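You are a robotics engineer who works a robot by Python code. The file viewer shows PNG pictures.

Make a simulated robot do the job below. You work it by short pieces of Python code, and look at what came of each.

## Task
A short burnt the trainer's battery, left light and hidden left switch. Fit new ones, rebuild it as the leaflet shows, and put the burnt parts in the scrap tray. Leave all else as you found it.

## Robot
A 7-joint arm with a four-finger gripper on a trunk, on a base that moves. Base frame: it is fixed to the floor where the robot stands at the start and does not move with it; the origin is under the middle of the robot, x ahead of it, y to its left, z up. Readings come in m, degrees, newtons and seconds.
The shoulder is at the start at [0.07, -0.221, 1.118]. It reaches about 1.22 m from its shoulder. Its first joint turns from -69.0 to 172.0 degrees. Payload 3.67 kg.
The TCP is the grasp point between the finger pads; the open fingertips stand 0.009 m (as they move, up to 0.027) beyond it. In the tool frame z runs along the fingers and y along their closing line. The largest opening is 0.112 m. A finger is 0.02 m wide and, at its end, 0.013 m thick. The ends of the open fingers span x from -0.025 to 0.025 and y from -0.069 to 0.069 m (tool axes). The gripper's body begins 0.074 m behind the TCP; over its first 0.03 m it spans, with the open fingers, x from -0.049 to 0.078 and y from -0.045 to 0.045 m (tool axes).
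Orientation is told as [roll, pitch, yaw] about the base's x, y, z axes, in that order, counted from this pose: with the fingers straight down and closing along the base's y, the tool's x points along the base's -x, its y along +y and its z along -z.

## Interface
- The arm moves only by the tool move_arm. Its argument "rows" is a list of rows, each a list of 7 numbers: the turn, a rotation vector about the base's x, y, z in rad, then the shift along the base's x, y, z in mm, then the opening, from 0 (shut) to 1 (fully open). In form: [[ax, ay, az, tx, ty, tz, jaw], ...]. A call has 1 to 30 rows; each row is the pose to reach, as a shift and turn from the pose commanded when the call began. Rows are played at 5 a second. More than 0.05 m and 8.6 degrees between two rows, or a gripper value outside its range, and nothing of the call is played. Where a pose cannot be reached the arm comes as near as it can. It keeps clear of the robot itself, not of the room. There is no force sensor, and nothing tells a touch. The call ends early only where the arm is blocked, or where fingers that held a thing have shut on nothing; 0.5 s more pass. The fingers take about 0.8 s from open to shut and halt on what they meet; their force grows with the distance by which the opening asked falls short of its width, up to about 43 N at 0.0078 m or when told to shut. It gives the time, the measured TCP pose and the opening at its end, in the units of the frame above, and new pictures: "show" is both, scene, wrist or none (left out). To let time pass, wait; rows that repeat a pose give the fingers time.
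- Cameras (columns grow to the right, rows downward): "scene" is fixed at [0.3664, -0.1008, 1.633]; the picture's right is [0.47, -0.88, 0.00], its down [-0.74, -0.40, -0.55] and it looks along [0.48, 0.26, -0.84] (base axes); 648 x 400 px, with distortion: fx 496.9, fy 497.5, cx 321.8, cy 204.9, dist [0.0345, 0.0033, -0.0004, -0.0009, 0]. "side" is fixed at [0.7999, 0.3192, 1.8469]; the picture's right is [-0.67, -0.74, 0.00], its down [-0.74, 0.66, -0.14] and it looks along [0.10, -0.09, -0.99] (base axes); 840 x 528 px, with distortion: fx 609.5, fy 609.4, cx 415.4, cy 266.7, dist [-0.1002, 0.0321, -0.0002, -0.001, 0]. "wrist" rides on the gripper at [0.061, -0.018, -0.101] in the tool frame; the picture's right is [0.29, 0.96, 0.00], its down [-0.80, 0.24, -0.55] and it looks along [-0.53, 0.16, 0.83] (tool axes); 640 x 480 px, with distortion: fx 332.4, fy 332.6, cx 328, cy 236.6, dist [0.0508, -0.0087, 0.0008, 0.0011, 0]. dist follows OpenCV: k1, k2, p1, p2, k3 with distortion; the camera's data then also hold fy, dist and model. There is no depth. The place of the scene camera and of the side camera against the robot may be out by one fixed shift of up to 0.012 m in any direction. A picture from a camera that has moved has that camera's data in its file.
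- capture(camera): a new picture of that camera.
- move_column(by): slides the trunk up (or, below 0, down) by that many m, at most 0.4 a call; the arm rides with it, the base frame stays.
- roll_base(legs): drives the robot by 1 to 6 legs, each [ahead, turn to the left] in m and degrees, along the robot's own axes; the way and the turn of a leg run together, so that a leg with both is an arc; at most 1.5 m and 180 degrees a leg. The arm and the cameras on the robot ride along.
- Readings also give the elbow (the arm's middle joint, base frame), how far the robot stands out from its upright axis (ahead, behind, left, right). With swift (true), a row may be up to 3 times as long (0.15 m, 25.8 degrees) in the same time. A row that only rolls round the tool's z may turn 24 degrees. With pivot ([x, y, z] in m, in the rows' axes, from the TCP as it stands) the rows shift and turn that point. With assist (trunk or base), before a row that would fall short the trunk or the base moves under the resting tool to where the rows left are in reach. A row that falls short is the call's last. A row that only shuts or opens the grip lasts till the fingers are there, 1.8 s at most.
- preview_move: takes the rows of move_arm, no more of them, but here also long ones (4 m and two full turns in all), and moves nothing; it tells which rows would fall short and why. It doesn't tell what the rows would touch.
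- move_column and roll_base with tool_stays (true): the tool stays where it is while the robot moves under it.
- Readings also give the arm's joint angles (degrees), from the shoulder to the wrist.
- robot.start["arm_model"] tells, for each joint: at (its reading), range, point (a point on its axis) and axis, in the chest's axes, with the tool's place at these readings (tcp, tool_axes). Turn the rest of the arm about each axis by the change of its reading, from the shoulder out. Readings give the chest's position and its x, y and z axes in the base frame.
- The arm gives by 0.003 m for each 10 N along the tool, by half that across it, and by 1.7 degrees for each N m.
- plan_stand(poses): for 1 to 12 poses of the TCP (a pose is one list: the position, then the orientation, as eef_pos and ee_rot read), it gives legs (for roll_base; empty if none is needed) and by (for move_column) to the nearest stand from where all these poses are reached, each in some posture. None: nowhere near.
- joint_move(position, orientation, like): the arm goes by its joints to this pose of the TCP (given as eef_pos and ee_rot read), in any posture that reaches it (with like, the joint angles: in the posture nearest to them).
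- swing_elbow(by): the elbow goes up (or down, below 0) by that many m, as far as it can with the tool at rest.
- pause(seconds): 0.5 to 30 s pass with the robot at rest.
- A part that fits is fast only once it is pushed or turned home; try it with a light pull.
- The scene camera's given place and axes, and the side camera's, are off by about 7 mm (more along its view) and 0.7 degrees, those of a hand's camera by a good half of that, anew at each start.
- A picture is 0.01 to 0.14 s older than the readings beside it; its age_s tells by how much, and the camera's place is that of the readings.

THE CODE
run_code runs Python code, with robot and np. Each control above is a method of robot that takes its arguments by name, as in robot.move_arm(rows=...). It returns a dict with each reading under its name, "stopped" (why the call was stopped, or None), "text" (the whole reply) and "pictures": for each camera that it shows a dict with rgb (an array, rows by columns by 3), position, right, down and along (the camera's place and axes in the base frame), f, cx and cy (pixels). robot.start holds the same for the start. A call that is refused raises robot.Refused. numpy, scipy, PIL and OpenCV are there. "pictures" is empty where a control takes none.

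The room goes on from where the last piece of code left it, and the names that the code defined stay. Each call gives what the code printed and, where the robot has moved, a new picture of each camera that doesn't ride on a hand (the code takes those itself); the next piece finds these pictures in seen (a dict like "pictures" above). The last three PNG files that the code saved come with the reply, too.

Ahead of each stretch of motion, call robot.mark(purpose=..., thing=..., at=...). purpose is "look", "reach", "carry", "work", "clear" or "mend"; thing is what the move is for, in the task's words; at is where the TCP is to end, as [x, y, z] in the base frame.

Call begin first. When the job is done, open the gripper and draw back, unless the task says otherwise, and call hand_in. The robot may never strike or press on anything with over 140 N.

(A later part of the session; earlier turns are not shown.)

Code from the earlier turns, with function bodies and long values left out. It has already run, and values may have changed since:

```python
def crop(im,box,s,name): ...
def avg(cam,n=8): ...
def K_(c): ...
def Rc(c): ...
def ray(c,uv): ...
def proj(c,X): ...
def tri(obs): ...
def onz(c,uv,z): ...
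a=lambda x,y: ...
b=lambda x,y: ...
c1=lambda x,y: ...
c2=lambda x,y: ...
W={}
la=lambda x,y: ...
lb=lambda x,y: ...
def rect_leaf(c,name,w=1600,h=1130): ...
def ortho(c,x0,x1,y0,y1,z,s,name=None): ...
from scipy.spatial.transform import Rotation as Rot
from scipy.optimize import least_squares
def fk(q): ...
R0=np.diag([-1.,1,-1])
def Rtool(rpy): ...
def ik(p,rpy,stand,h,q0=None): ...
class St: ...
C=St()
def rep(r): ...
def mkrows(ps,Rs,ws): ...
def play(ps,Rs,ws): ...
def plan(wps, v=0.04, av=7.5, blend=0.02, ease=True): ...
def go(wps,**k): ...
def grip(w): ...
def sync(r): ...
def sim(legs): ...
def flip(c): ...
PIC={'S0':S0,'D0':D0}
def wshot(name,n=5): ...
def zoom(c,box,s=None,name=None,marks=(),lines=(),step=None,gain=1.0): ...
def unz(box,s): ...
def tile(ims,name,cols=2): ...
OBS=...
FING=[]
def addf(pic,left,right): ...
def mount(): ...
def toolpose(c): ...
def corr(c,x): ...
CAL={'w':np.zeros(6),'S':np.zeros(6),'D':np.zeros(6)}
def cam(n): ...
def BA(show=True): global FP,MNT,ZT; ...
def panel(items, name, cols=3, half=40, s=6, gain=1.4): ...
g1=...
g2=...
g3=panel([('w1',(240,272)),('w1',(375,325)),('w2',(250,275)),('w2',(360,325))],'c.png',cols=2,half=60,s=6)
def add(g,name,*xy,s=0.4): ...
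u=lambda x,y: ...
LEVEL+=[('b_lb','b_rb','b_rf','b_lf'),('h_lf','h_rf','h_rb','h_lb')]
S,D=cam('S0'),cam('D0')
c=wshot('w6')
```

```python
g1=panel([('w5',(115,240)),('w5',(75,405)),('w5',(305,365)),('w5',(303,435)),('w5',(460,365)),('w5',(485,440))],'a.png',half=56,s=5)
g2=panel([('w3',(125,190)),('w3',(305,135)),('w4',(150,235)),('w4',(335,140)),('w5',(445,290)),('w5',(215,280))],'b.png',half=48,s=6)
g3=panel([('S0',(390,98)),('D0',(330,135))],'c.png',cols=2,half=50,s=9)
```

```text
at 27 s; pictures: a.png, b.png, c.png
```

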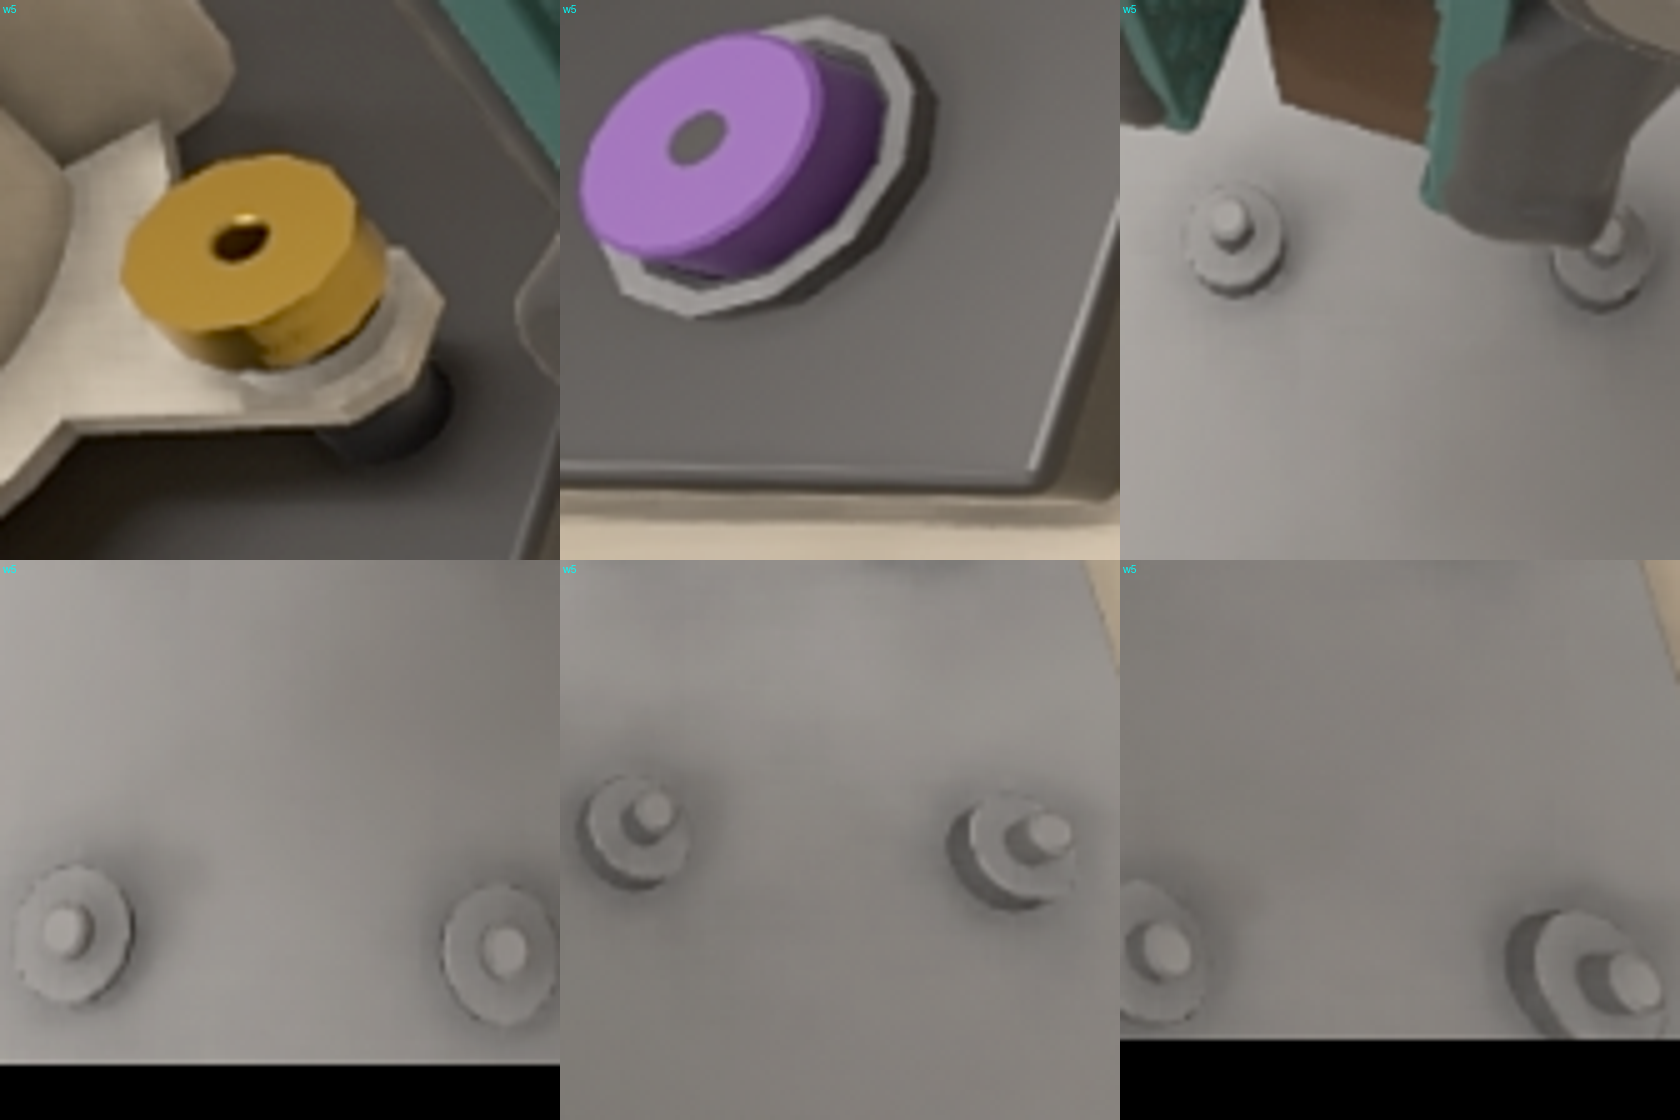

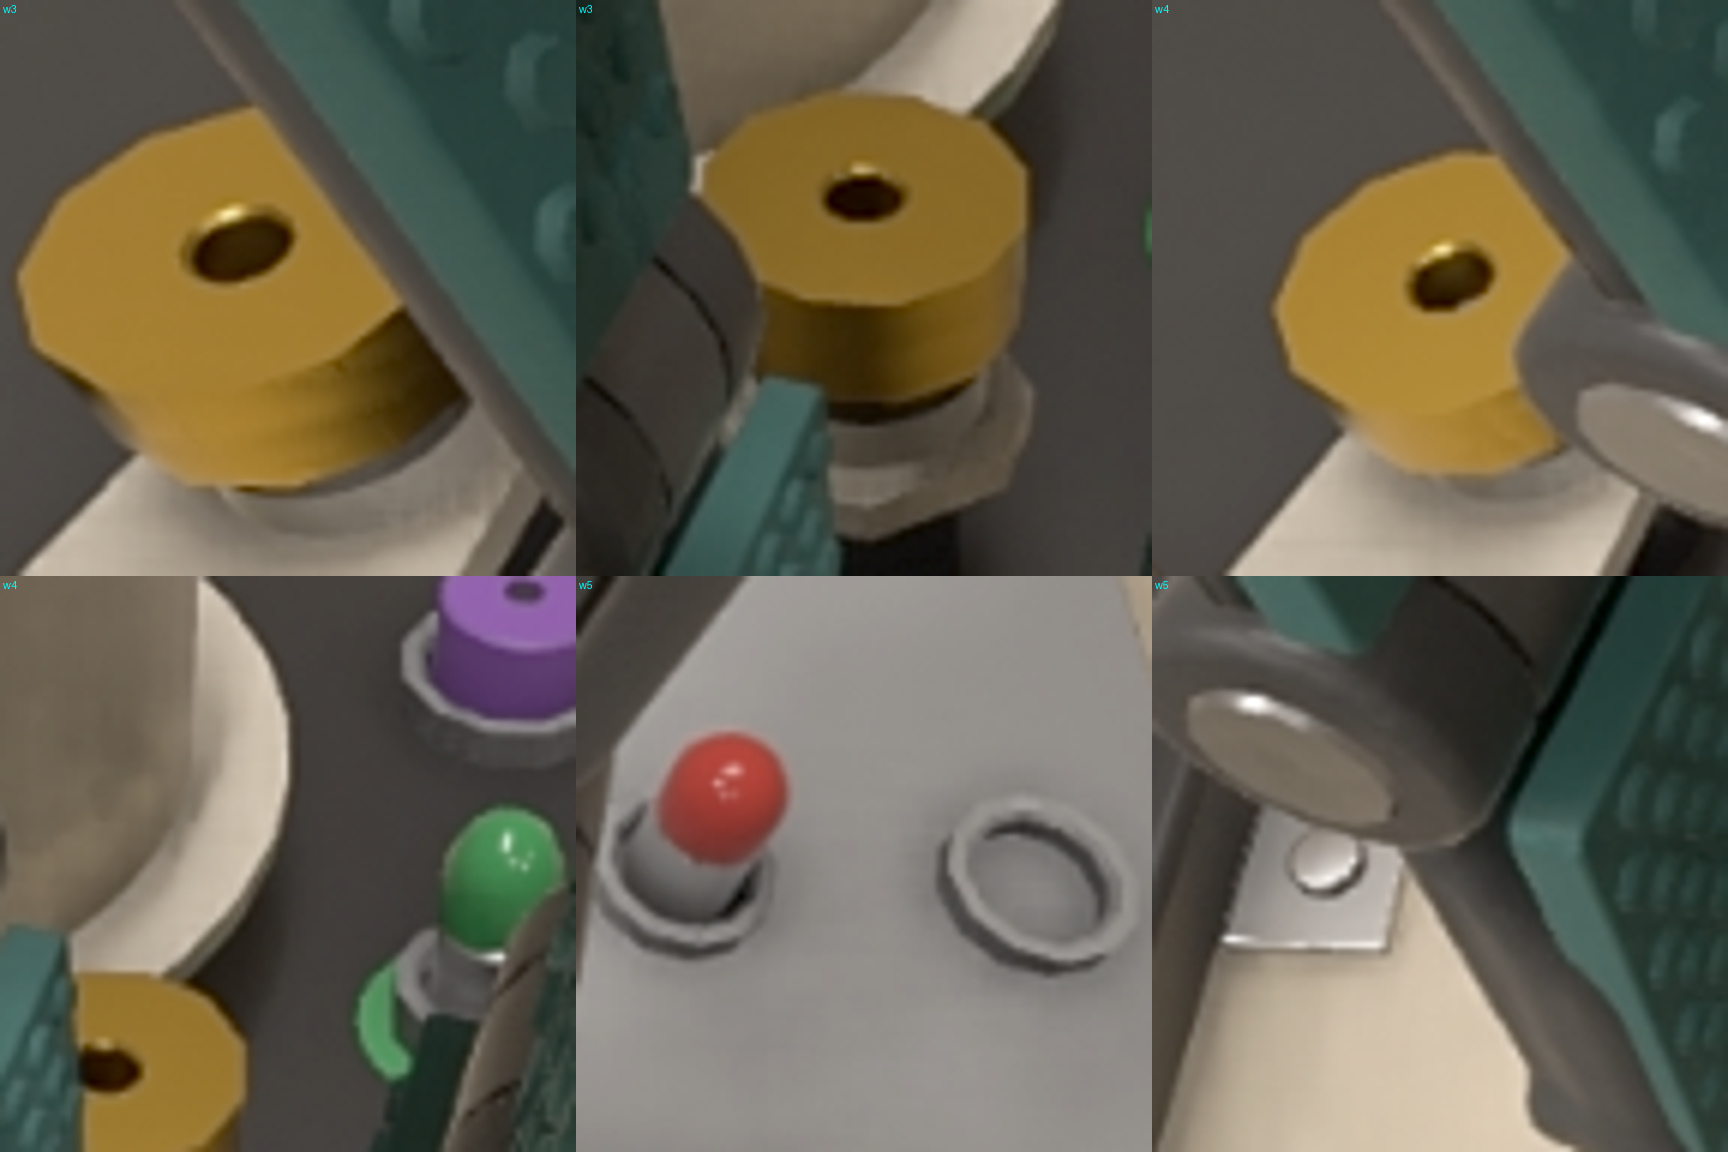

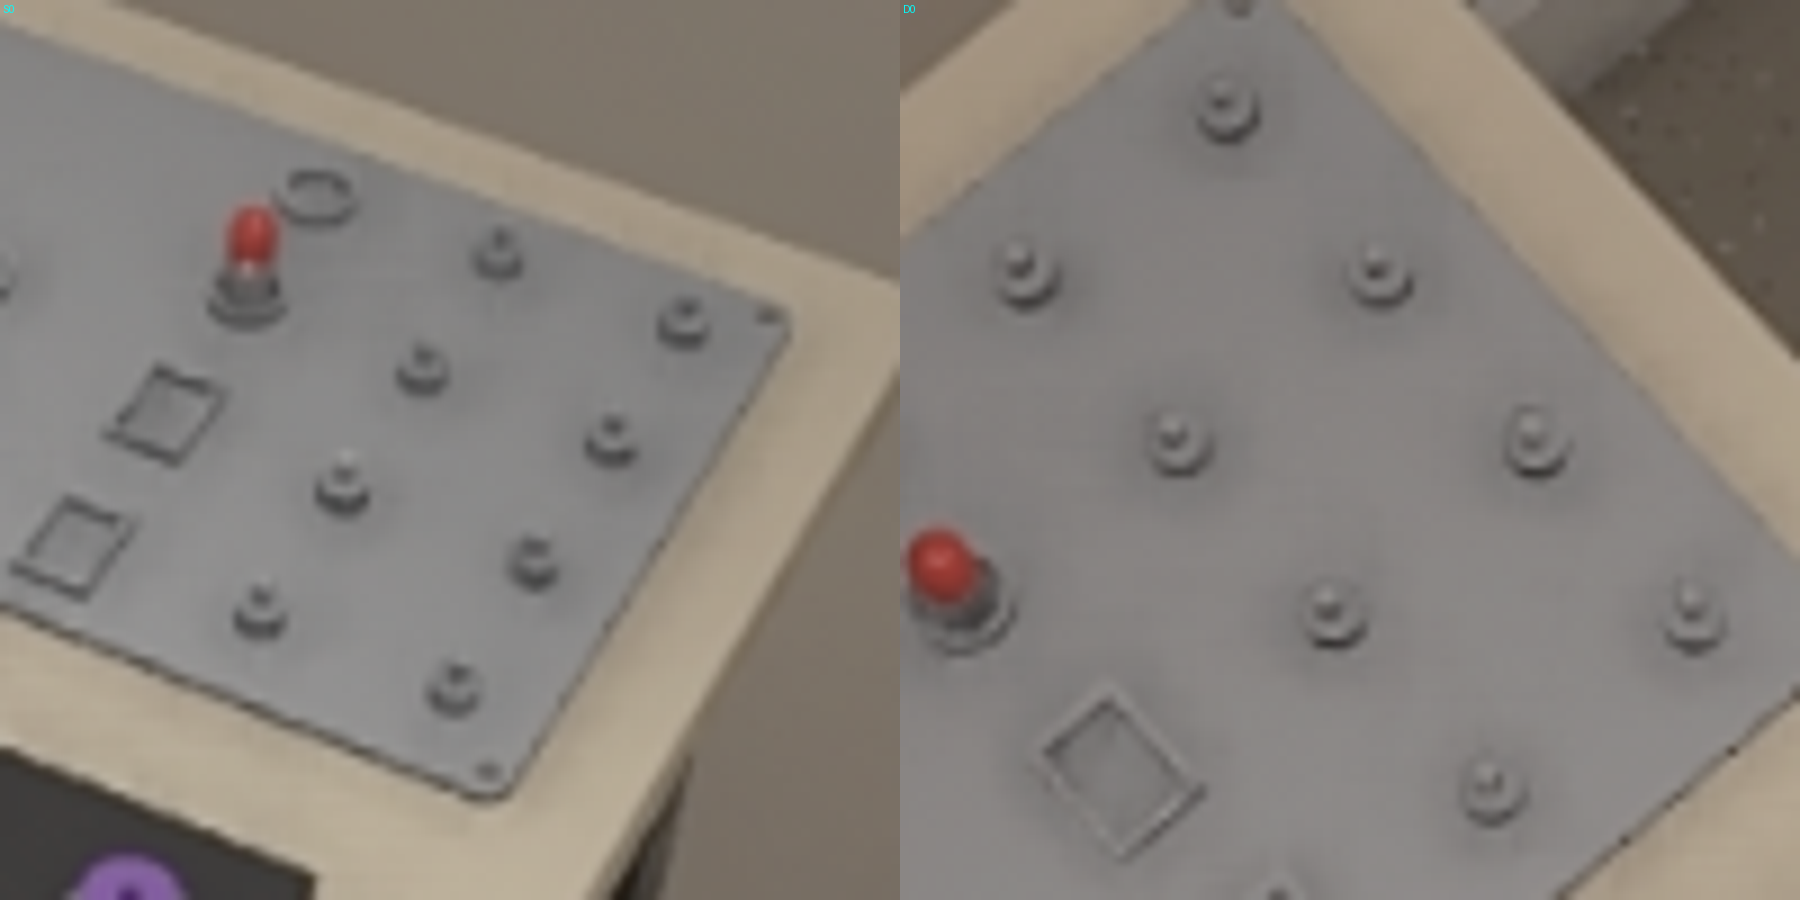

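```python
add(g1,'nutR2',(240,238));add(g1,'purple',(698,138));add(g1,'peg2',(1229,219));add(g1,'peg1',(64,929));add(g1,'cFR',(1049,492),s=1.5)
add(g1,'peg3',(506,952));add(g1,'peg6',(654,811));add(g1,'peg8',(1050,833));add(g1,'peg5',(1168,949));add(g1,'peg7',(1634,983))
add(g2,'nutL2',(239,243),(1451,276));add(g2,'nutR1',(864,193),(107,1064));add(g2,'purple',(524,591))
add(g3,'peg3',(1531,422),(536,535),s=.8);add(g3,'peg6',(1171,422),(425,341),s=.8);add(g3,'peg8',(1018,249),(501,227),s=.8);add(g3,'peg5',(1373,253),(615,411),s=.8);add(g3,'peg7',(1220,88),(687,294),s=.8);add(g3,'peg4',(1327,594),(346,458),s=.5)
LEVEL.append(tuple('peg%d'%i for i in range(1,9)))
DEV={}
def cam(n): return corr(PIC[n],CAL[n[0]]+DEV.get(n,0))
def BA(show=True,sp=0.5,sr=0.08):
    global MNT,ZT,FP
    MNT=mount()
    names=sorted({o[1] for o in OBS});fp=sorted({f[0] for f in FING})
    for n in names:
        if n not in W:
            ob=[(cam(o[0]),o[2]) for o in OBS if o[1]==n];W[n]=tri(ob)[0] if len(ob)>1 else onz(*ob[0],0.78)
    idx={n:i for i,n in enumerate(names)}
    G={p:[o for o in OBS if o[0]==p] for p in sorted({o[0] for o in OBS})};wp=[p for p in G if p[0]=='w']
    k0=21+len(fp);k1=k0+6*len(wp)
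    x0=np.r_[CAL['w'],CAL['S'],CAL['D'],25,5,0,[20]*len(fp),np.zeros(6*len(wp)),np.concatenate([W[n] for n in names])*1000]
    TP={p:toolpose(PIC[p]) for p in fp}
    def f(x,det=False):
        cal={'w':x[:6],'S':x[6:12],'D':x[12:18]};X=x[k1:].reshape(-1,3)/1000;res=[];dd={};dev=dict(zip(wp,x[k0:k1].reshape(-1,6)))
        for p,L in G.items():
            e=proj(corr(PIC[p],cal[p[0]]+dev.get(p,0)),X[[idx[o[1]] for o in L]]).reshape(-1,2)-np.array([o[2] for o in L]);dd[p]={o[1]:ee.round(1) for o,ee in zip(L,e) if np.linalg.norm(ee)>2*o[3]}
            res.append((e/np.array([o[3] for o in L])[:,None]).ravel())
        for i,p in enumerate(fp):
            L=[q for q in FING if q[0]==p];tp,tR=TP[p]
            Y=np.array([[q[1]*(x[18] if q[2] else x[19]),q[3]*(PIC[p]['op']*500+x[20]),x[21+i]] for q in L])/1000
            e=proj(corr(PIC[p],cal['w']),tp+Y@tR.T).reshape(-1,2)-np.array([q[4] for q in L]);res.append(e.ravel()/1.0);dd['f'+p]=float(np.abs(e).max().round(1))
        for g in LEVEL:
            z=X[[idx[n] for n in g if n in idx],2];res.append((z-z.mean())/0.0002)
        res+=[x[:3]/3,x[3:6]/0.35,x[6:9]/10,x[9:12]/0.6,x[12:15]/10,x[15:18]/0.6,[(x[18]-24.7)/0.7,(x[19]-5.3)/0.7,x[20]/0.7],(x[k0:k1].reshape(-1,6)/([sp]*3+[sr]*3)).ravel()]
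        if 'GAUGE' in globals(): res.append([((MNT[1]@x[:3])[2]-GAUGE)/0.01])
        return dd if det else np.concatenate(res)
    s=least_squares(f,x0,max_nfev=10);s=least_squares(f,s.x,loss='soft_l1',f_scale=2,max_nfev=15);x=s.x
    CAL.update(w=x[:6],S=x[6:12],D=x[12:18]);FP=x[18:21];ZT={PIC[p]['op']:round(float(x[21+i]),1) for i,p in enumerate(fp)}
    DEV.clear();DEV.update(zip(wp,x[k0:k1].reshape(-1,6)))
    for n,X in zip(names,x[k1:].reshape(-1,3)/1000): W[n]=X
    sd=np.sqrt(np.diag(np.linalg.pinv(s.jac.T@s.jac)))
    print('cal',{k:v.round(2) for k,v in CAL.items()},'sd',sd[:6].round(2),'fing',FP.round(2),ZT,'cost',round(s.cost,1),len(s.fun)-len(x))
    print({k:v for k,v in f(x,True).items() if not(isinstance(v,dict) and not v)})
    for p in wp: print(p,'dev world',(Rc(PIC[p])@DEV[p][:3]).round(1),(Rc(PIC[p])@DEV[p][3:]).round(2))
    if show:
        for n in (names if show is True else show): print(n,W[n],sd[k1:].reshape(-1,3)[idx[n]].round(1))
GAUGE=(MNT[1]@CAL['w'][:3])[2]
BA()
for n in ('w3','w4','w5','w6'):
    tp,tR=toolpose(PIC[n]);print(n,tp,PIC[n]['tp'],Rot.from_matrix(tR@R0).as_euler('xyz',degrees=True))
print(C.last['text'])
```

```text
cal {'w': array([ 2.22, -2.4 ,  1.57, -0.07,  0.  , -0.33]), 'S': array([-14.66,  -2.54,  -4.22,  -0.05,  -0.  ,   0.03]), 'D': array([ -0.91,   2.91, -17.42,  -0.14,   0.01,   0.01])} sd [0.28 0.31 0.21 0.11 0.11 0.08] fing [24.97  5.09  0.33] {0.0597: 17.5, 0.0508: 18.3, 0.0415: 19.0, 0.1121: 1.4} cost 30.2 185
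{'fw0': 0.8, 'fw1': 0.9, 'fw2': 0.6, 'fws': 1.0}
w0 dev world [-0.3 -0.4  0.1] [-0.02  0.01  0.01]
w1 dev world [ 0.3 -0.2  0.5] [ 0.02 -0.04  0.03]
w2 dev world [ 0.   0.9 -0.5] [0.04 0.02 0.04]
w3 dev world [0.4 0.1 0.3] [ 0.   -0.04  0.  ]
w4 dev world [-0.2 -0.  -0.2] [-0.    0.03 -0.01]
w5 dev world [-0.2 -0.2 -0.2] [-0.03  0.01  0.01]
b_lb [0.7766 0.1834 0.8332] [0.4 0.4 0.9]
b_lf [0.7765 0.1659 0.8332] [0.4 0.5 0.9]
b_rb [0.8031 0.1834 0.8332] [0.4 0.4 0.9]
b_rf [0.8031 0.166  0.8332] [0.4 0.4 0.9]
bat [0.7895 0.1759 0.8296] [0.5 0.6 1.3]
btnL [0.7149 0.2637 0.8218] [0.8 0.8 1.8]
burntL [0.7181 0.1723 0.8094] [1.8 1.7 4.9]
cBL [0.6167 0.3577 0.7862] [1.  1.  0.8]
cFL [0.6154 0.1496 0.7862] [0.8 0.7 0.8]
cFR [1.0443 0.1474 0.7862] [0.7 0.5 0.8]
f1 [0.7686 0.316  0.8627] [1.8 1.8 4.6]
f4 [0.6402 0.2648 0.8618] [1.6 1.8 4.4]
green [0.933  0.1703 0.8142] [2.4 1.7 5.2]
h_lb [0.7726 0.1874 0.8039] [0.4 0.5 1.1]
h_lf [0.7728 0.162  0.8039] [0.4 0.4 1. ]
h_rb [0.8076 0.187  0.8039] [0.5 0.6 1.1]
h_rf [0.8071 0.1616 0.8039] [0.4 0.4 1. ]
hb_lf [0.7725 0.1619 0.7891] [0.4 0.5 1.7]
newbat [1.1414 0.3308 0.8173] [1.4 0.9 2.2]
newled [1.2312 0.2552 0.7986] [3.9 2.  6. ]
newsw [1.2173 0.3581 0.7871] [1.7 1.1 2.5]
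nutL1 [0.6522 0.2014 0.8328] [0.6 0.6 0.6]
nutL2 [0.8032 0.263  0.8328] [0.4 0.5 0.6]
nutR1 [0.8681 0.2002 0.8329] [0.5 0.4 0.6]
nutR2 [1.0189 0.262  0.8328] [0.6 0.5 0.6]
p1 [1.2966 0.3737 0.7713] [1.6 1.2 1.3]
p2 [1.2947 0.1267 0.7713] [1.5 1.  1.3]
p3 [1.1073 0.1279 0.7713] [1.2 0.6 1.2]
p4 [1.1094 0.3747 0.7713] [1.2 1.  1.3]
peg1 [1.1258 0.1457 0.7861] [0.6 0.6 0.8]
peg2 [1.1261 0.2008 0.7861] [0.6 0.6 0.8]
peg3 [1.1758 0.1452 0.7861] [0.7 0.6 0.9]
peg4 [1.1768 0.2005 0.7861] [1.2 1.  0.9]
peg5 [1.2261 0.1453 0.7861] [0.8 0.7 0.9]
peg6 [1.2264 0.2004 0.7861] [0.8 0.7 0.9]
peg7 [1.2764 0.1448 0.7861] [1.  0.7 0.9]
peg8 [1.2769 0.1999 0.7861] [1.  0.8 0.9]
purple [1.0024 0.1796 0.8048] [0.5 0.4 0.6]
screwL [0.6028 0.2642 0.7701] [1.7 1.9 5.2]
w3 [0.7878 0.1746 0.8368] [0.7888 0.1736 0.8382] [-0.1447  0.1489 -0.2236]
w4 [0.7883 0.1741 0.8752] [0.7889 0.1745 0.8746] [-0.2704  0.0452 -0.1542]
w5 [1.1509 0.2003 0.9105] [1.1507 0.1991 0.9102] [-0.0589 -0.1681 74.8914]
w6 [1.1497 0.5356 0.8766] [1.1485 0.5355 0.877 ] [-0.0753  0.2418 89.7858]
clock: 27.3
eef_pos: [1.1485, 0.5355, 0.877]
ee_rot: [-0.2, 0.1, 89.8]
opening: 0.0174
joint angles: [122.5, 25.1, 33.5, 60.8, -43.0, -74.7, 1.1]
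elbow: [1.1277, 0.0644, 1.2007]
joints allow a turn about the tool's z of: [210.0, -180.0]
trunk travel left (down, up): [-0.415, 0.425]
robot x, y, heading: [0.6096, -0.3161, 77.4]
stands out: [1.007, 0.28, 0.3, 0.516]
chest position: [0.6088, -0.3194, 0.9683]
chest axes: [[0.2221, 0.975, -0.0002], [-0.975, 0.2221, 0.0007], [0.0007, 0.0001, 1.0]]
at 27 s; pictures: none, as the robot has not moved
```

```python
c=cam('w6');print([onz(c,p,0.797) for p in [(113,338),(402,445),(428,266)]],'table corner',tri([(c,(607,285)),(cam('S0'),(259,15)),(cam('D0'),(100,247))]))
robot.mark(purpose='carry',thing='burnt battery',at=[1.163,0.552,0.821])
go([([1.163,0.552,0.845],None,None,0.02),([1.163,0.552,0.8195],None,None,0.012)])
robot.mark(purpose='clear',thing='burnt battery',at=[1.16,0.54,0.88])
grip(0.03)
c=wshot('w7')
go([([1.163,0.552,0.865],None,None,0.025),([1.16,0.50,0.90],None,None),([1.17,0.33,0.905],[0,0,90],0.04)],v=0.045)
robot.mark(purpose='reach',thing='burnt left light',at=[0.718,0.172,0.82])
c=wshot('w8');zoom(c,(0,0,640,480),2,'a.png',gain=1.2,marks=[proj(cam('w8'),W[k]) for k in('nutR2','p1','p4','newsw','newbat')])
go([([1.08,0.27,0.92],None,None),([0.82,0.18,0.92],None,None),([0.718,0.172,0.875],[0,0,90],0.034)],v=0.045)
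c=wshot('w9');zoom(c,(0,0,640,480),2,'b.png',gain=1.2,marks=[proj(cam('w9'),W[k]) for k in('nutL1','nutL2','burntL','h_lf','h_lb','cFL')])
zoom(PIC['w7'],(0,0,640,480),1,'c.png',gain=1.2)
```

```text
[array([1.0506, 0.5027, 0.797 ]), array([1.2071, 0.4981, 0.797 ]), array([1.2093, 0.597 , 0.797 ])] table corner (array([1.3333, 0.6362, 0.7642]), [2.4, 2.2, 0.5])
t 28.7 pos [1.1626 0.5513 0.82  ] rot [-0.2, 0.1, 89.8] open 0.0174 | d(mm) [-0.4 -0.7  0.5] stop None q [118.  24.  33.  57. -42. -72.  -1.]
t 29.3 pos [1.1621 0.551  0.8198] rot [-0.1, 0.1, 89.8] open 0.03 | d(mm) [-0.9 -1.   0.3] stop None q [118.  24.  33.  57. -42. -72.  -1.]
t 31.6 pos [1.1687 0.3296 0.9051] rot [0.0, -0.1, 89.8] open 0.0399 | d(mm) [-1.3 -0.4  0.1] stop None q [146.  41.  24.  95. -51. -69.  10.]
t 35.2 pos [0.7184 0.1735 0.8749] rot [0.2, -0.1, 89.7] open 0.0349 | d(mm) [ 0.4  1.5 -0.1] stop None q [152.  14.  42. 128. -40. -46.  53.]
at 35 s; pictures: scene, side, a.png, b.png, c.png
```

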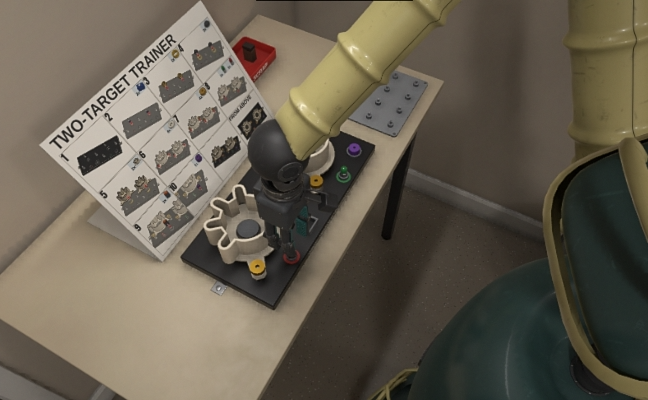

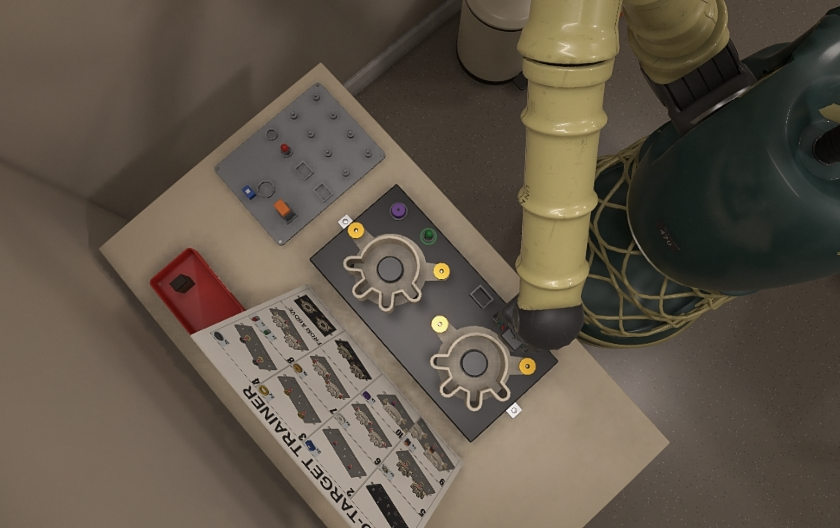

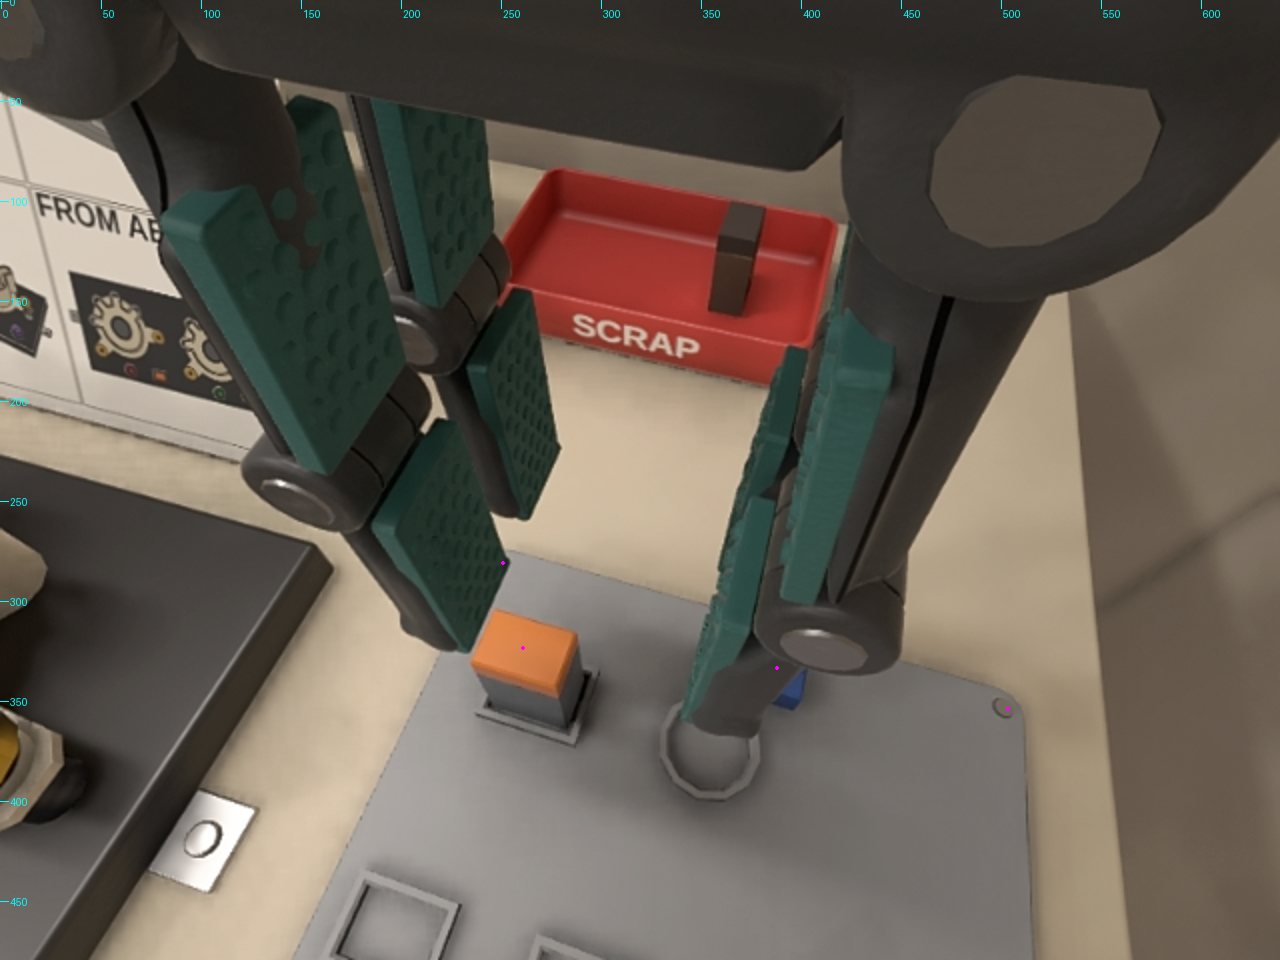

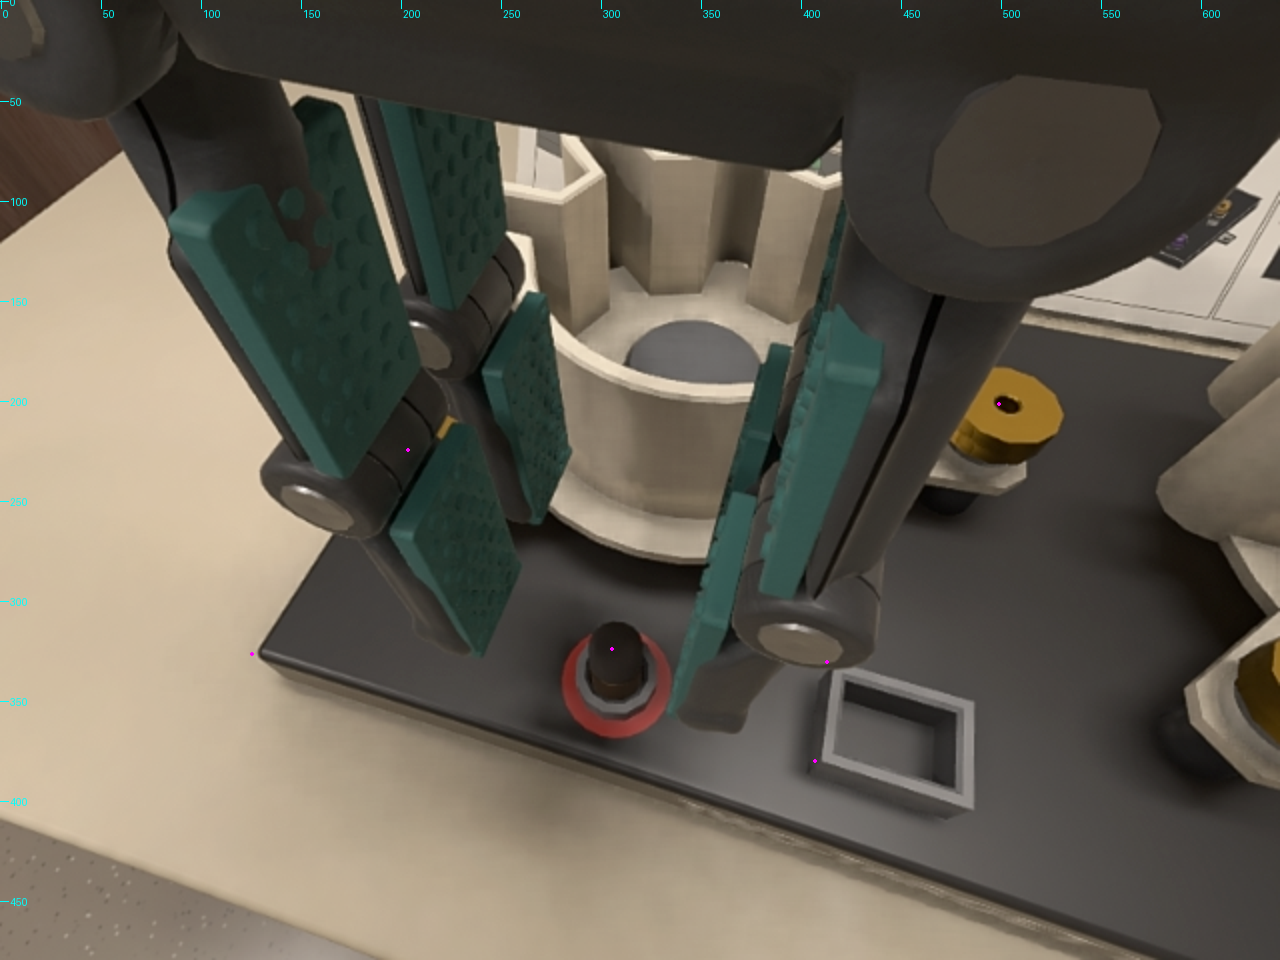

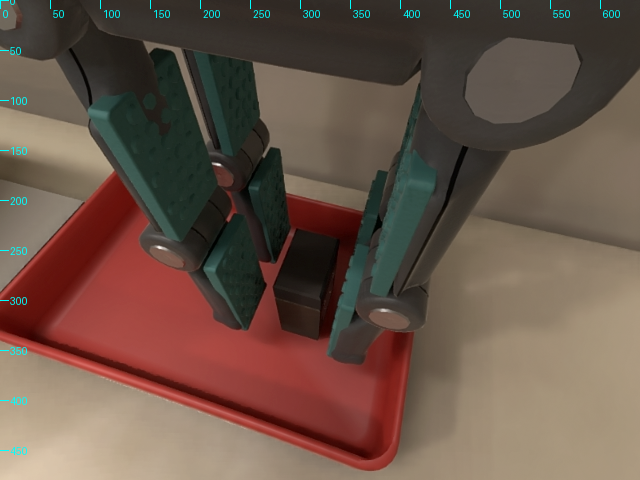

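```python
g1=panel([('w9',(308,340)),('w9',(448,372)),('w9',(503,215)),('w9',(150,325)),('w8',(266,340)),('w8',(500,355))],'a.png',half=48,s=6,gain=1.7)
for n in ('w8','w9'):
    tp,tR=toolpose(PIC[n]);print(n,tp,PIC[n]['tp'],Rot.from_matrix(tR@R0).as_euler('xyz',degrees=True))
```

```text
w8 [1.1695 0.331  0.9045] [1.1687 0.3296 0.9051] [ 0.065  -0.1394 89.7563]
w9 [0.719  0.1727 0.8753] [0.7184 0.1735 0.8749] [ 0.2946 -0.1371 89.7405]
at 35 s; pictures: a.png
```

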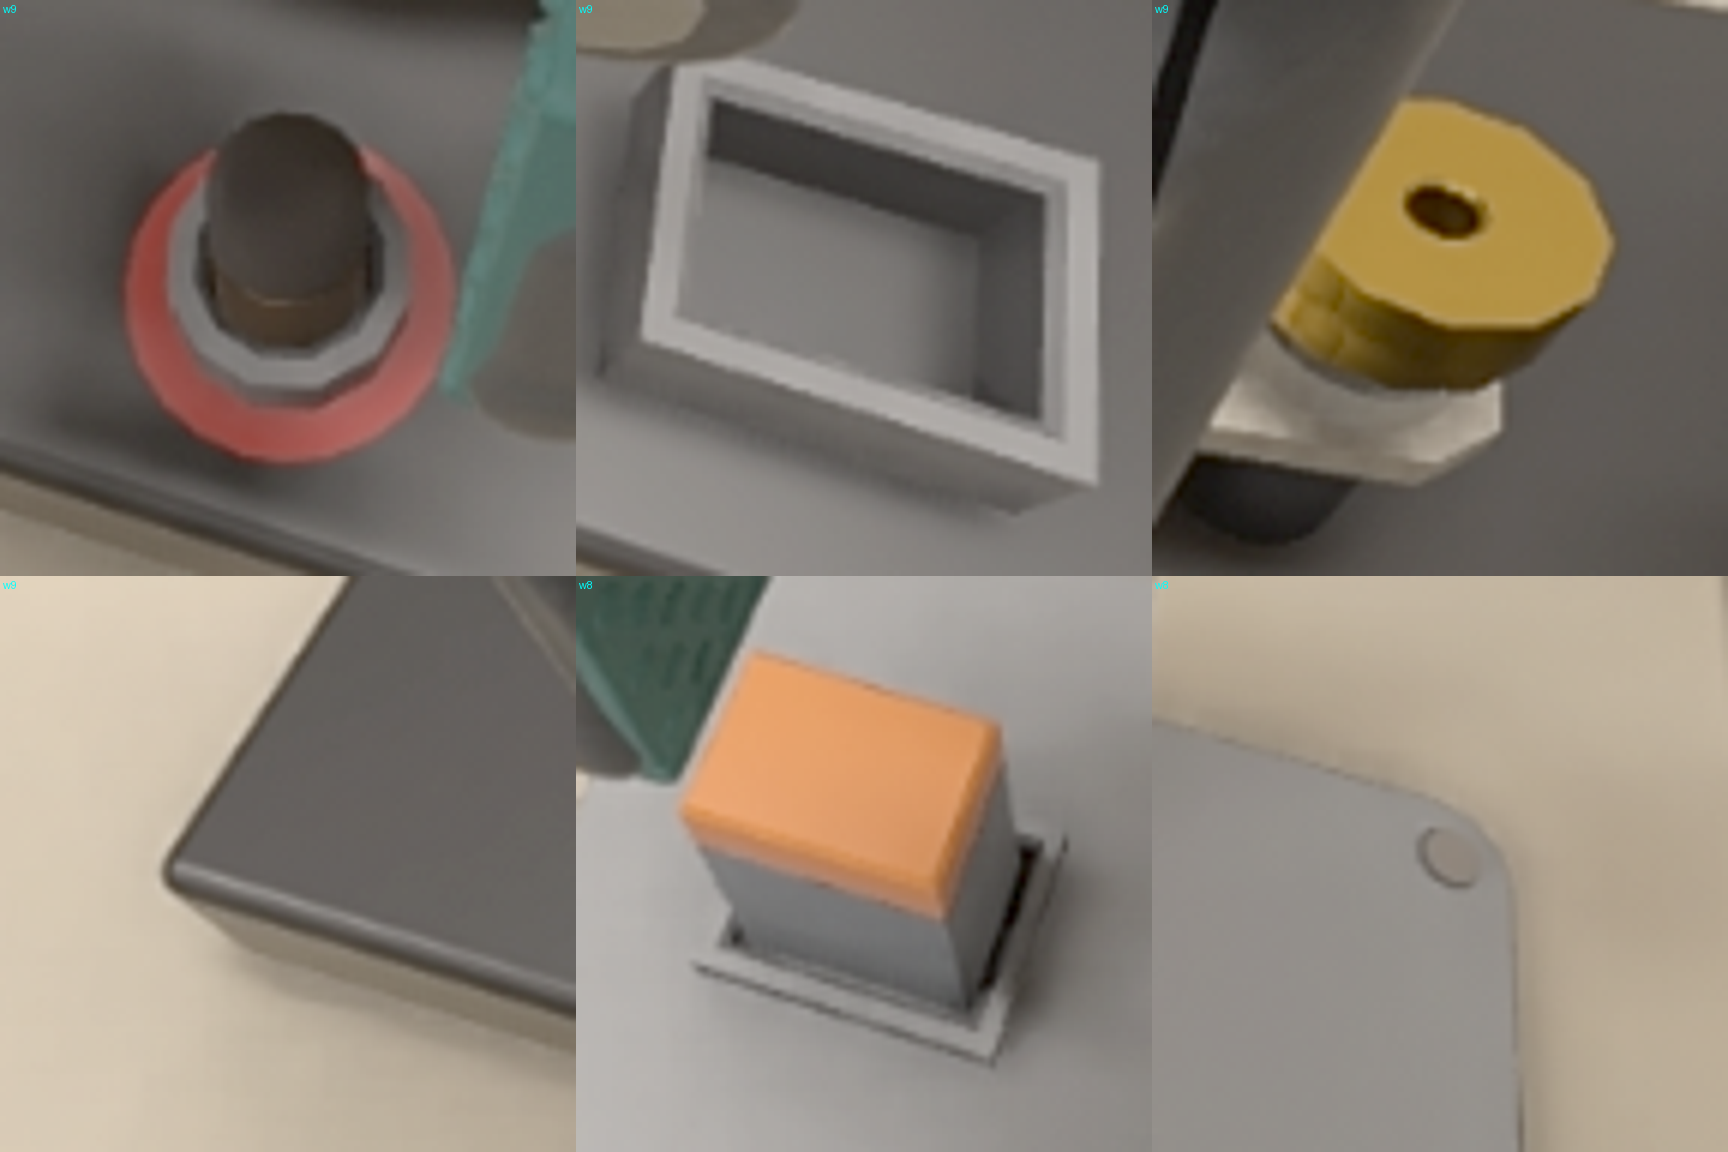

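```python
add(g1,'h_lf',(642,338));add(g1,'h_rf',(1099,486));add(g1,'h_rb',(1099,162));add(g1,'nutL2',(1447,209));add(g1,'cFL',(157,876),s=.8);add(g1,'hb_lf',(597,374),s=.8)
add(g1,'p1',(1450,856),s=.5);add(g1,'newbat',(843,760),s=.6)
BA(show=['h_lf','h_rf','h_lb','h_rb','nutL1','nutL2','cFL','peg1','peg2','newbat','newsw','p1'],sp=0.6,sr=0.1)
def fitcirc(obs,x0,fix=None):
    # obs: [(cam,uv)], x0=[x,y,z,r]; fix: dict index->value
    fix=fix or {};fr=[i for i in range(4) if i not in fix]
    def full(y):
        x=np.array(x0,float)*1000;x[fr]=y
        for i,v in fix.items(): x[i]=v*1000
        return x/1000
    R=[ray(c,uv) for c,uv in obs];O=np.array([r[0] for r in R]);Dd=np.array([r[1] for r in R])
    def f(y):
        x=full(y);P=O+Dd*((x[2]-O[:,2])/Dd[:,2])[:,None];return (np.hypot(*(P[:,:2]-x[:2]).T)-x[3])*1000
    s=least_squares(f,np.array(x0,float)[fr]*1000,loss='soft_l1',f_scale=0.2);return full(s.x),round(float(np.sqrt(np.mean(s.fun**2))),2)
def clicks(g,*xy): return [(cam(g(*q)[0]),g(*q)[1]) for q in xy]
def circ3(x,n=48,a0=0,a1=360):
    t=np.radians(np.linspace(a0,a1,n));return np.stack([x[0]+x[3]*np.cos(t),x[1]+x[3]*np.sin(t),np.full(n,x[2])],1)
o9=clicks(g1,(124,290),(140,218),(190,162),(148,375),(200,437),(285,466),(370,443),(430,378),(458,290),(440,215),(395,165))
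gg=panel([('w0',(308,312)),('w1',(294,342)),('w2',(306,333)),('w0',(233,303)),('w1',(198,409)),('w1',(42,410))],'/tmp/x.jpg',half=48,s=6)
o1=clicks(gg,(895,707),(830,725),(970,738),(1013,830),(985,935),(910,1005),(840,1027),(765,1000),(720,905),(398,865),(375,803),(330,780),(365,937),(280,973),(220,950),(192,890))
print('red ring',fitcirc(o9+o1,[0.718,0.172,0.786,0.015]),fitcirc(o9,[0.718,0.172,0.786,0.015],{2:0.7865}))
s9=clicks(g1,(167,270),(180,318),(222,368),(290,388),(350,372),(395,325),(410,265),(395,208),(183,212))
s1=clicks(gg,(880,738),(930,770),(955,835),(935,900),(885,950),(825,970),(770,945),(745,890))
print('socket',fitcirc(s9+s1,[0.718,0.172,0.793,0.01]))
```

```text
cal {'w': array([ 1.92, -2.45,  1.6 , -0.01, -0.01, -0.32]), 'S': array([-14.6 ,  -4.41,  -3.61,  -0.14,  -0.01,  -0.02]), 'D': array([ -4.13,   2.86, -16.37,  -0.15,   0.18,  -0.04])} sd [0.29 0.31 0.2  0.11 0.11 0.08] fing [24.88  5.06  0.19] {0.0597: 17.0, 0.0508: 17.7, 0.0415: 18.5, 0.1121: 1.1} cost 32.6 201
{'fw0': 0.8, 'fw1': 0.9, 'fw2': 0.7, 'fws': 0.9}
w0 dev world [-0.1 -0.3  0.2] [ 0.   -0.02  0.01]
w1 dev world [ 0.4 -0.2  0.6] [ 0.02 -0.04  0.03]
w2 dev world [-0.   0.9 -0.4] [0.05 0.02 0.03]
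w3 dev world [0.7 0.1 0.4] [ 0.   -0.06 -0.01]
w4 dev world [ 0.1  0.  -0.2] [ 0.    0.03 -0.02]
w5 dev world [-0.3 -0.1 -0.2] [-0.02  0.02  0.01]
w8 dev world [ 0.1 -0.3  0.1] [-0.01 -0.03  0.01]
w9 dev world [-1.  -0.1 -0.4] [-0.02  0.06  0.06]
h_lf [0.7727 0.1623 0.8042] [0.4 0.4 0.9]
h_rf [0.8071 0.162  0.8043] [0.4 0.4 0.9]
h_lb [0.7726 0.1877 0.8042] [0.4 0.5 0.9]
h_rb [0.8073 0.1876 0.8042] [0.4 0.5 0.9]
nutL1 [0.6524 0.2016 0.8334] [0.6 0.5 0.6]
nutL2 [0.8033 0.2631 0.8334] [0.4 0.5 0.6]
cFL [0.6156 0.1497 0.7868] [0.8 0.6 0.8]
peg1 [1.1253 0.1461 0.7868] [0.6 0.6 0.9]
peg2 [1.1256 0.2011 0.7867] [0.6 0.6 0.9]
newbat [1.1412 0.3315 0.8172] [0.7 0.7 1.2]
newsw [1.2163 0.3582 0.7876] [1.6 1.  2.5]
p1 [1.2948 0.3734 0.772 ] [1.1 0.9 1.2]
red ring (array([0.7177, 0.1715, 0.7877, 0.0158]), 0.29) (array([0.7177, 0.1718, 0.7865, 0.0159]), 0.22)
socket (array([0.718 , 0.1708, 0.797 , 0.0109]), 0.19)
at 35 s; pictures: none, as the robot has not moved
```

```python
robot.mark(purpose='reach',thing='burnt left light',at=[0.7178,0.1712,0.819])
go([([0.7178,0.1712,0.819],[0,0,90],0.028)],v=0.02)
c=wshot('w10')
grip(0)
c=wshot('w11')
robot.mark(purpose='work',thing='burnt left light',at=[0.7178,0.1712,0.86])
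go([([0.7178,0.1712,0.829],None,None,0.005),([0.7178,0.1712,0.86],None,None,0.018)])
c=wshot('w12')
tile([zoom(PIC[n],(200,180,400,400),3,gain=1.6) for n in('w10','w11','w12')],'a.png',3)
```

```text
t 36.7 pos [0.7174 0.171  0.8188] rot [0.2, -0.1, 89.7] open 0.0295 | d(mm) [-0.4 -0.2 -0.2] stop None q [149.  10.  39. 130. -44. -39.  56.]
t 37.2 pos [0.7176 0.17   0.8189] rot [0.1, 0.0, 89.7] open 0.0086 | d(mm) [-0.2 -1.2 -0.1] stop None q [149.  10.  39. 130. -44. -39.  56.]
t 38.7 pos [0.7163 0.1715 0.8622] rot [0.1, 0.0, 89.9] open 0.0086 | d(mm) [-1.5  0.3  2.2] stop None q [152.  13.  41. 129. -41. -45.  54.]
at 39 s; pictures: scene, side, a.png
```

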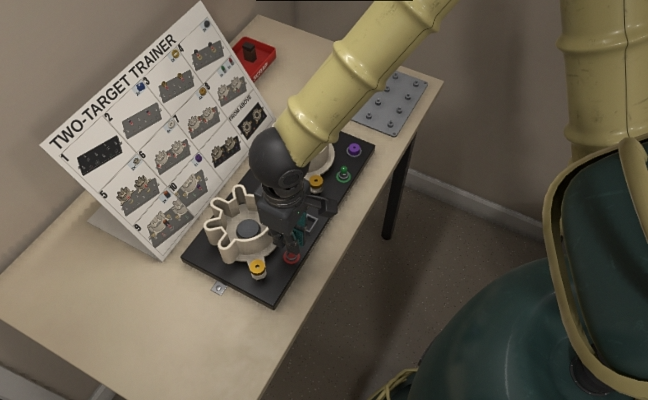

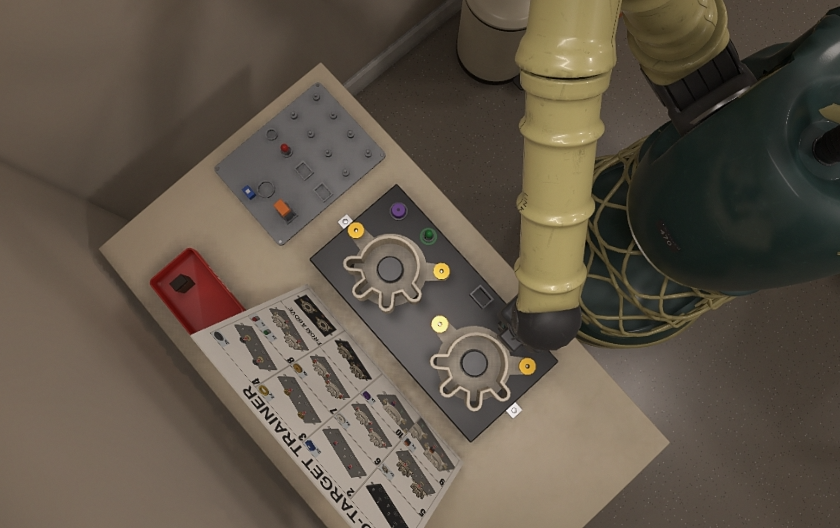

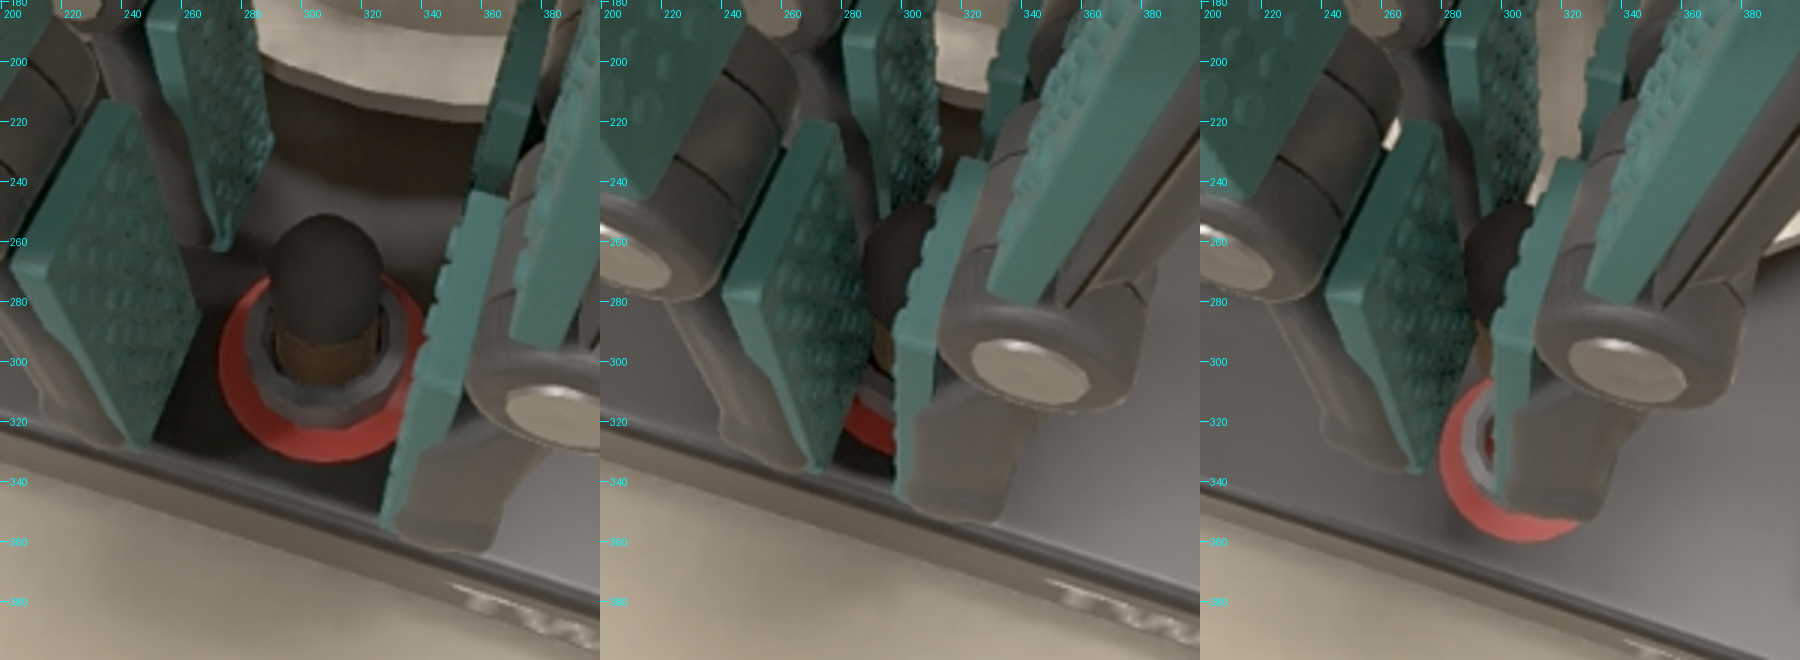

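```python
robot.mark(purpose='carry',thing='burnt left light',at=[1.11,0.558,0.802])
go([([0.74,0.172,0.905],None,None),([1.0,0.24,0.92],None,None),([1.09,0.31,0.91],None,None),([1.115,0.42,0.885],None,None),([1.11,0.545,0.85],None,None),([1.11,0.558,0.825],None,None,0.02),([1.11,0.558,0.8015],None,None,0.012)],v=0.046)
c=wshot('w13')
robot.mark(purpose='clear',thing='burnt left light',at=[1.11,0.558,0.86])
grip(0.024)
c=wshot('w14')
go([([1.11,0.558,0.855],None,None,0.025),([1.115,0.50,0.89],None,None),([1.11,0.34,0.92],None,None),([1.04,0.27,0.935],None,None),([0.87,0.25,0.94],[0,0,80],0.045)],v=0.046)
robot.mark(purpose='reach',thing='inner nut of the left guard',at=[0.803,0.263,0.84])
c=wshot('w15');zoom(c,(0,0,640,480),2,'b.png',gain=1.1)
tile([zoom(PIC[n],(100,150,450,450),2,gain=1.6) for n in('w13','w14')],'a.png',2)
```

```text
t 43.1 pos [1.1096 0.5582 0.8021] rot [0.1, -0.1, 89.8] open 0.0086 | d(mm) [-0.4  0.2  0.6] stop None q [117.  22.  34.  61. -43. -70.   4.]
t 43.7 pos [1.111  0.5576 0.8018] rot [0.2, 0.0, 89.8] open 0.024 | d(mm) [ 1.  -0.4  0.3] stop None q [117.  22.  34.  60. -43. -70.   4.]
t 47.6 pos [0.8704 0.2489 0.9391] rot [0.1, 0.0, 79.9] open 0.0458 | d(mm) [ 0.4 -1.1 -0.9] stop None q [154.  26.  33. 117. -41. -59.  45.]
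at 48 s; pictures: scene, side, b.png, a.png
```

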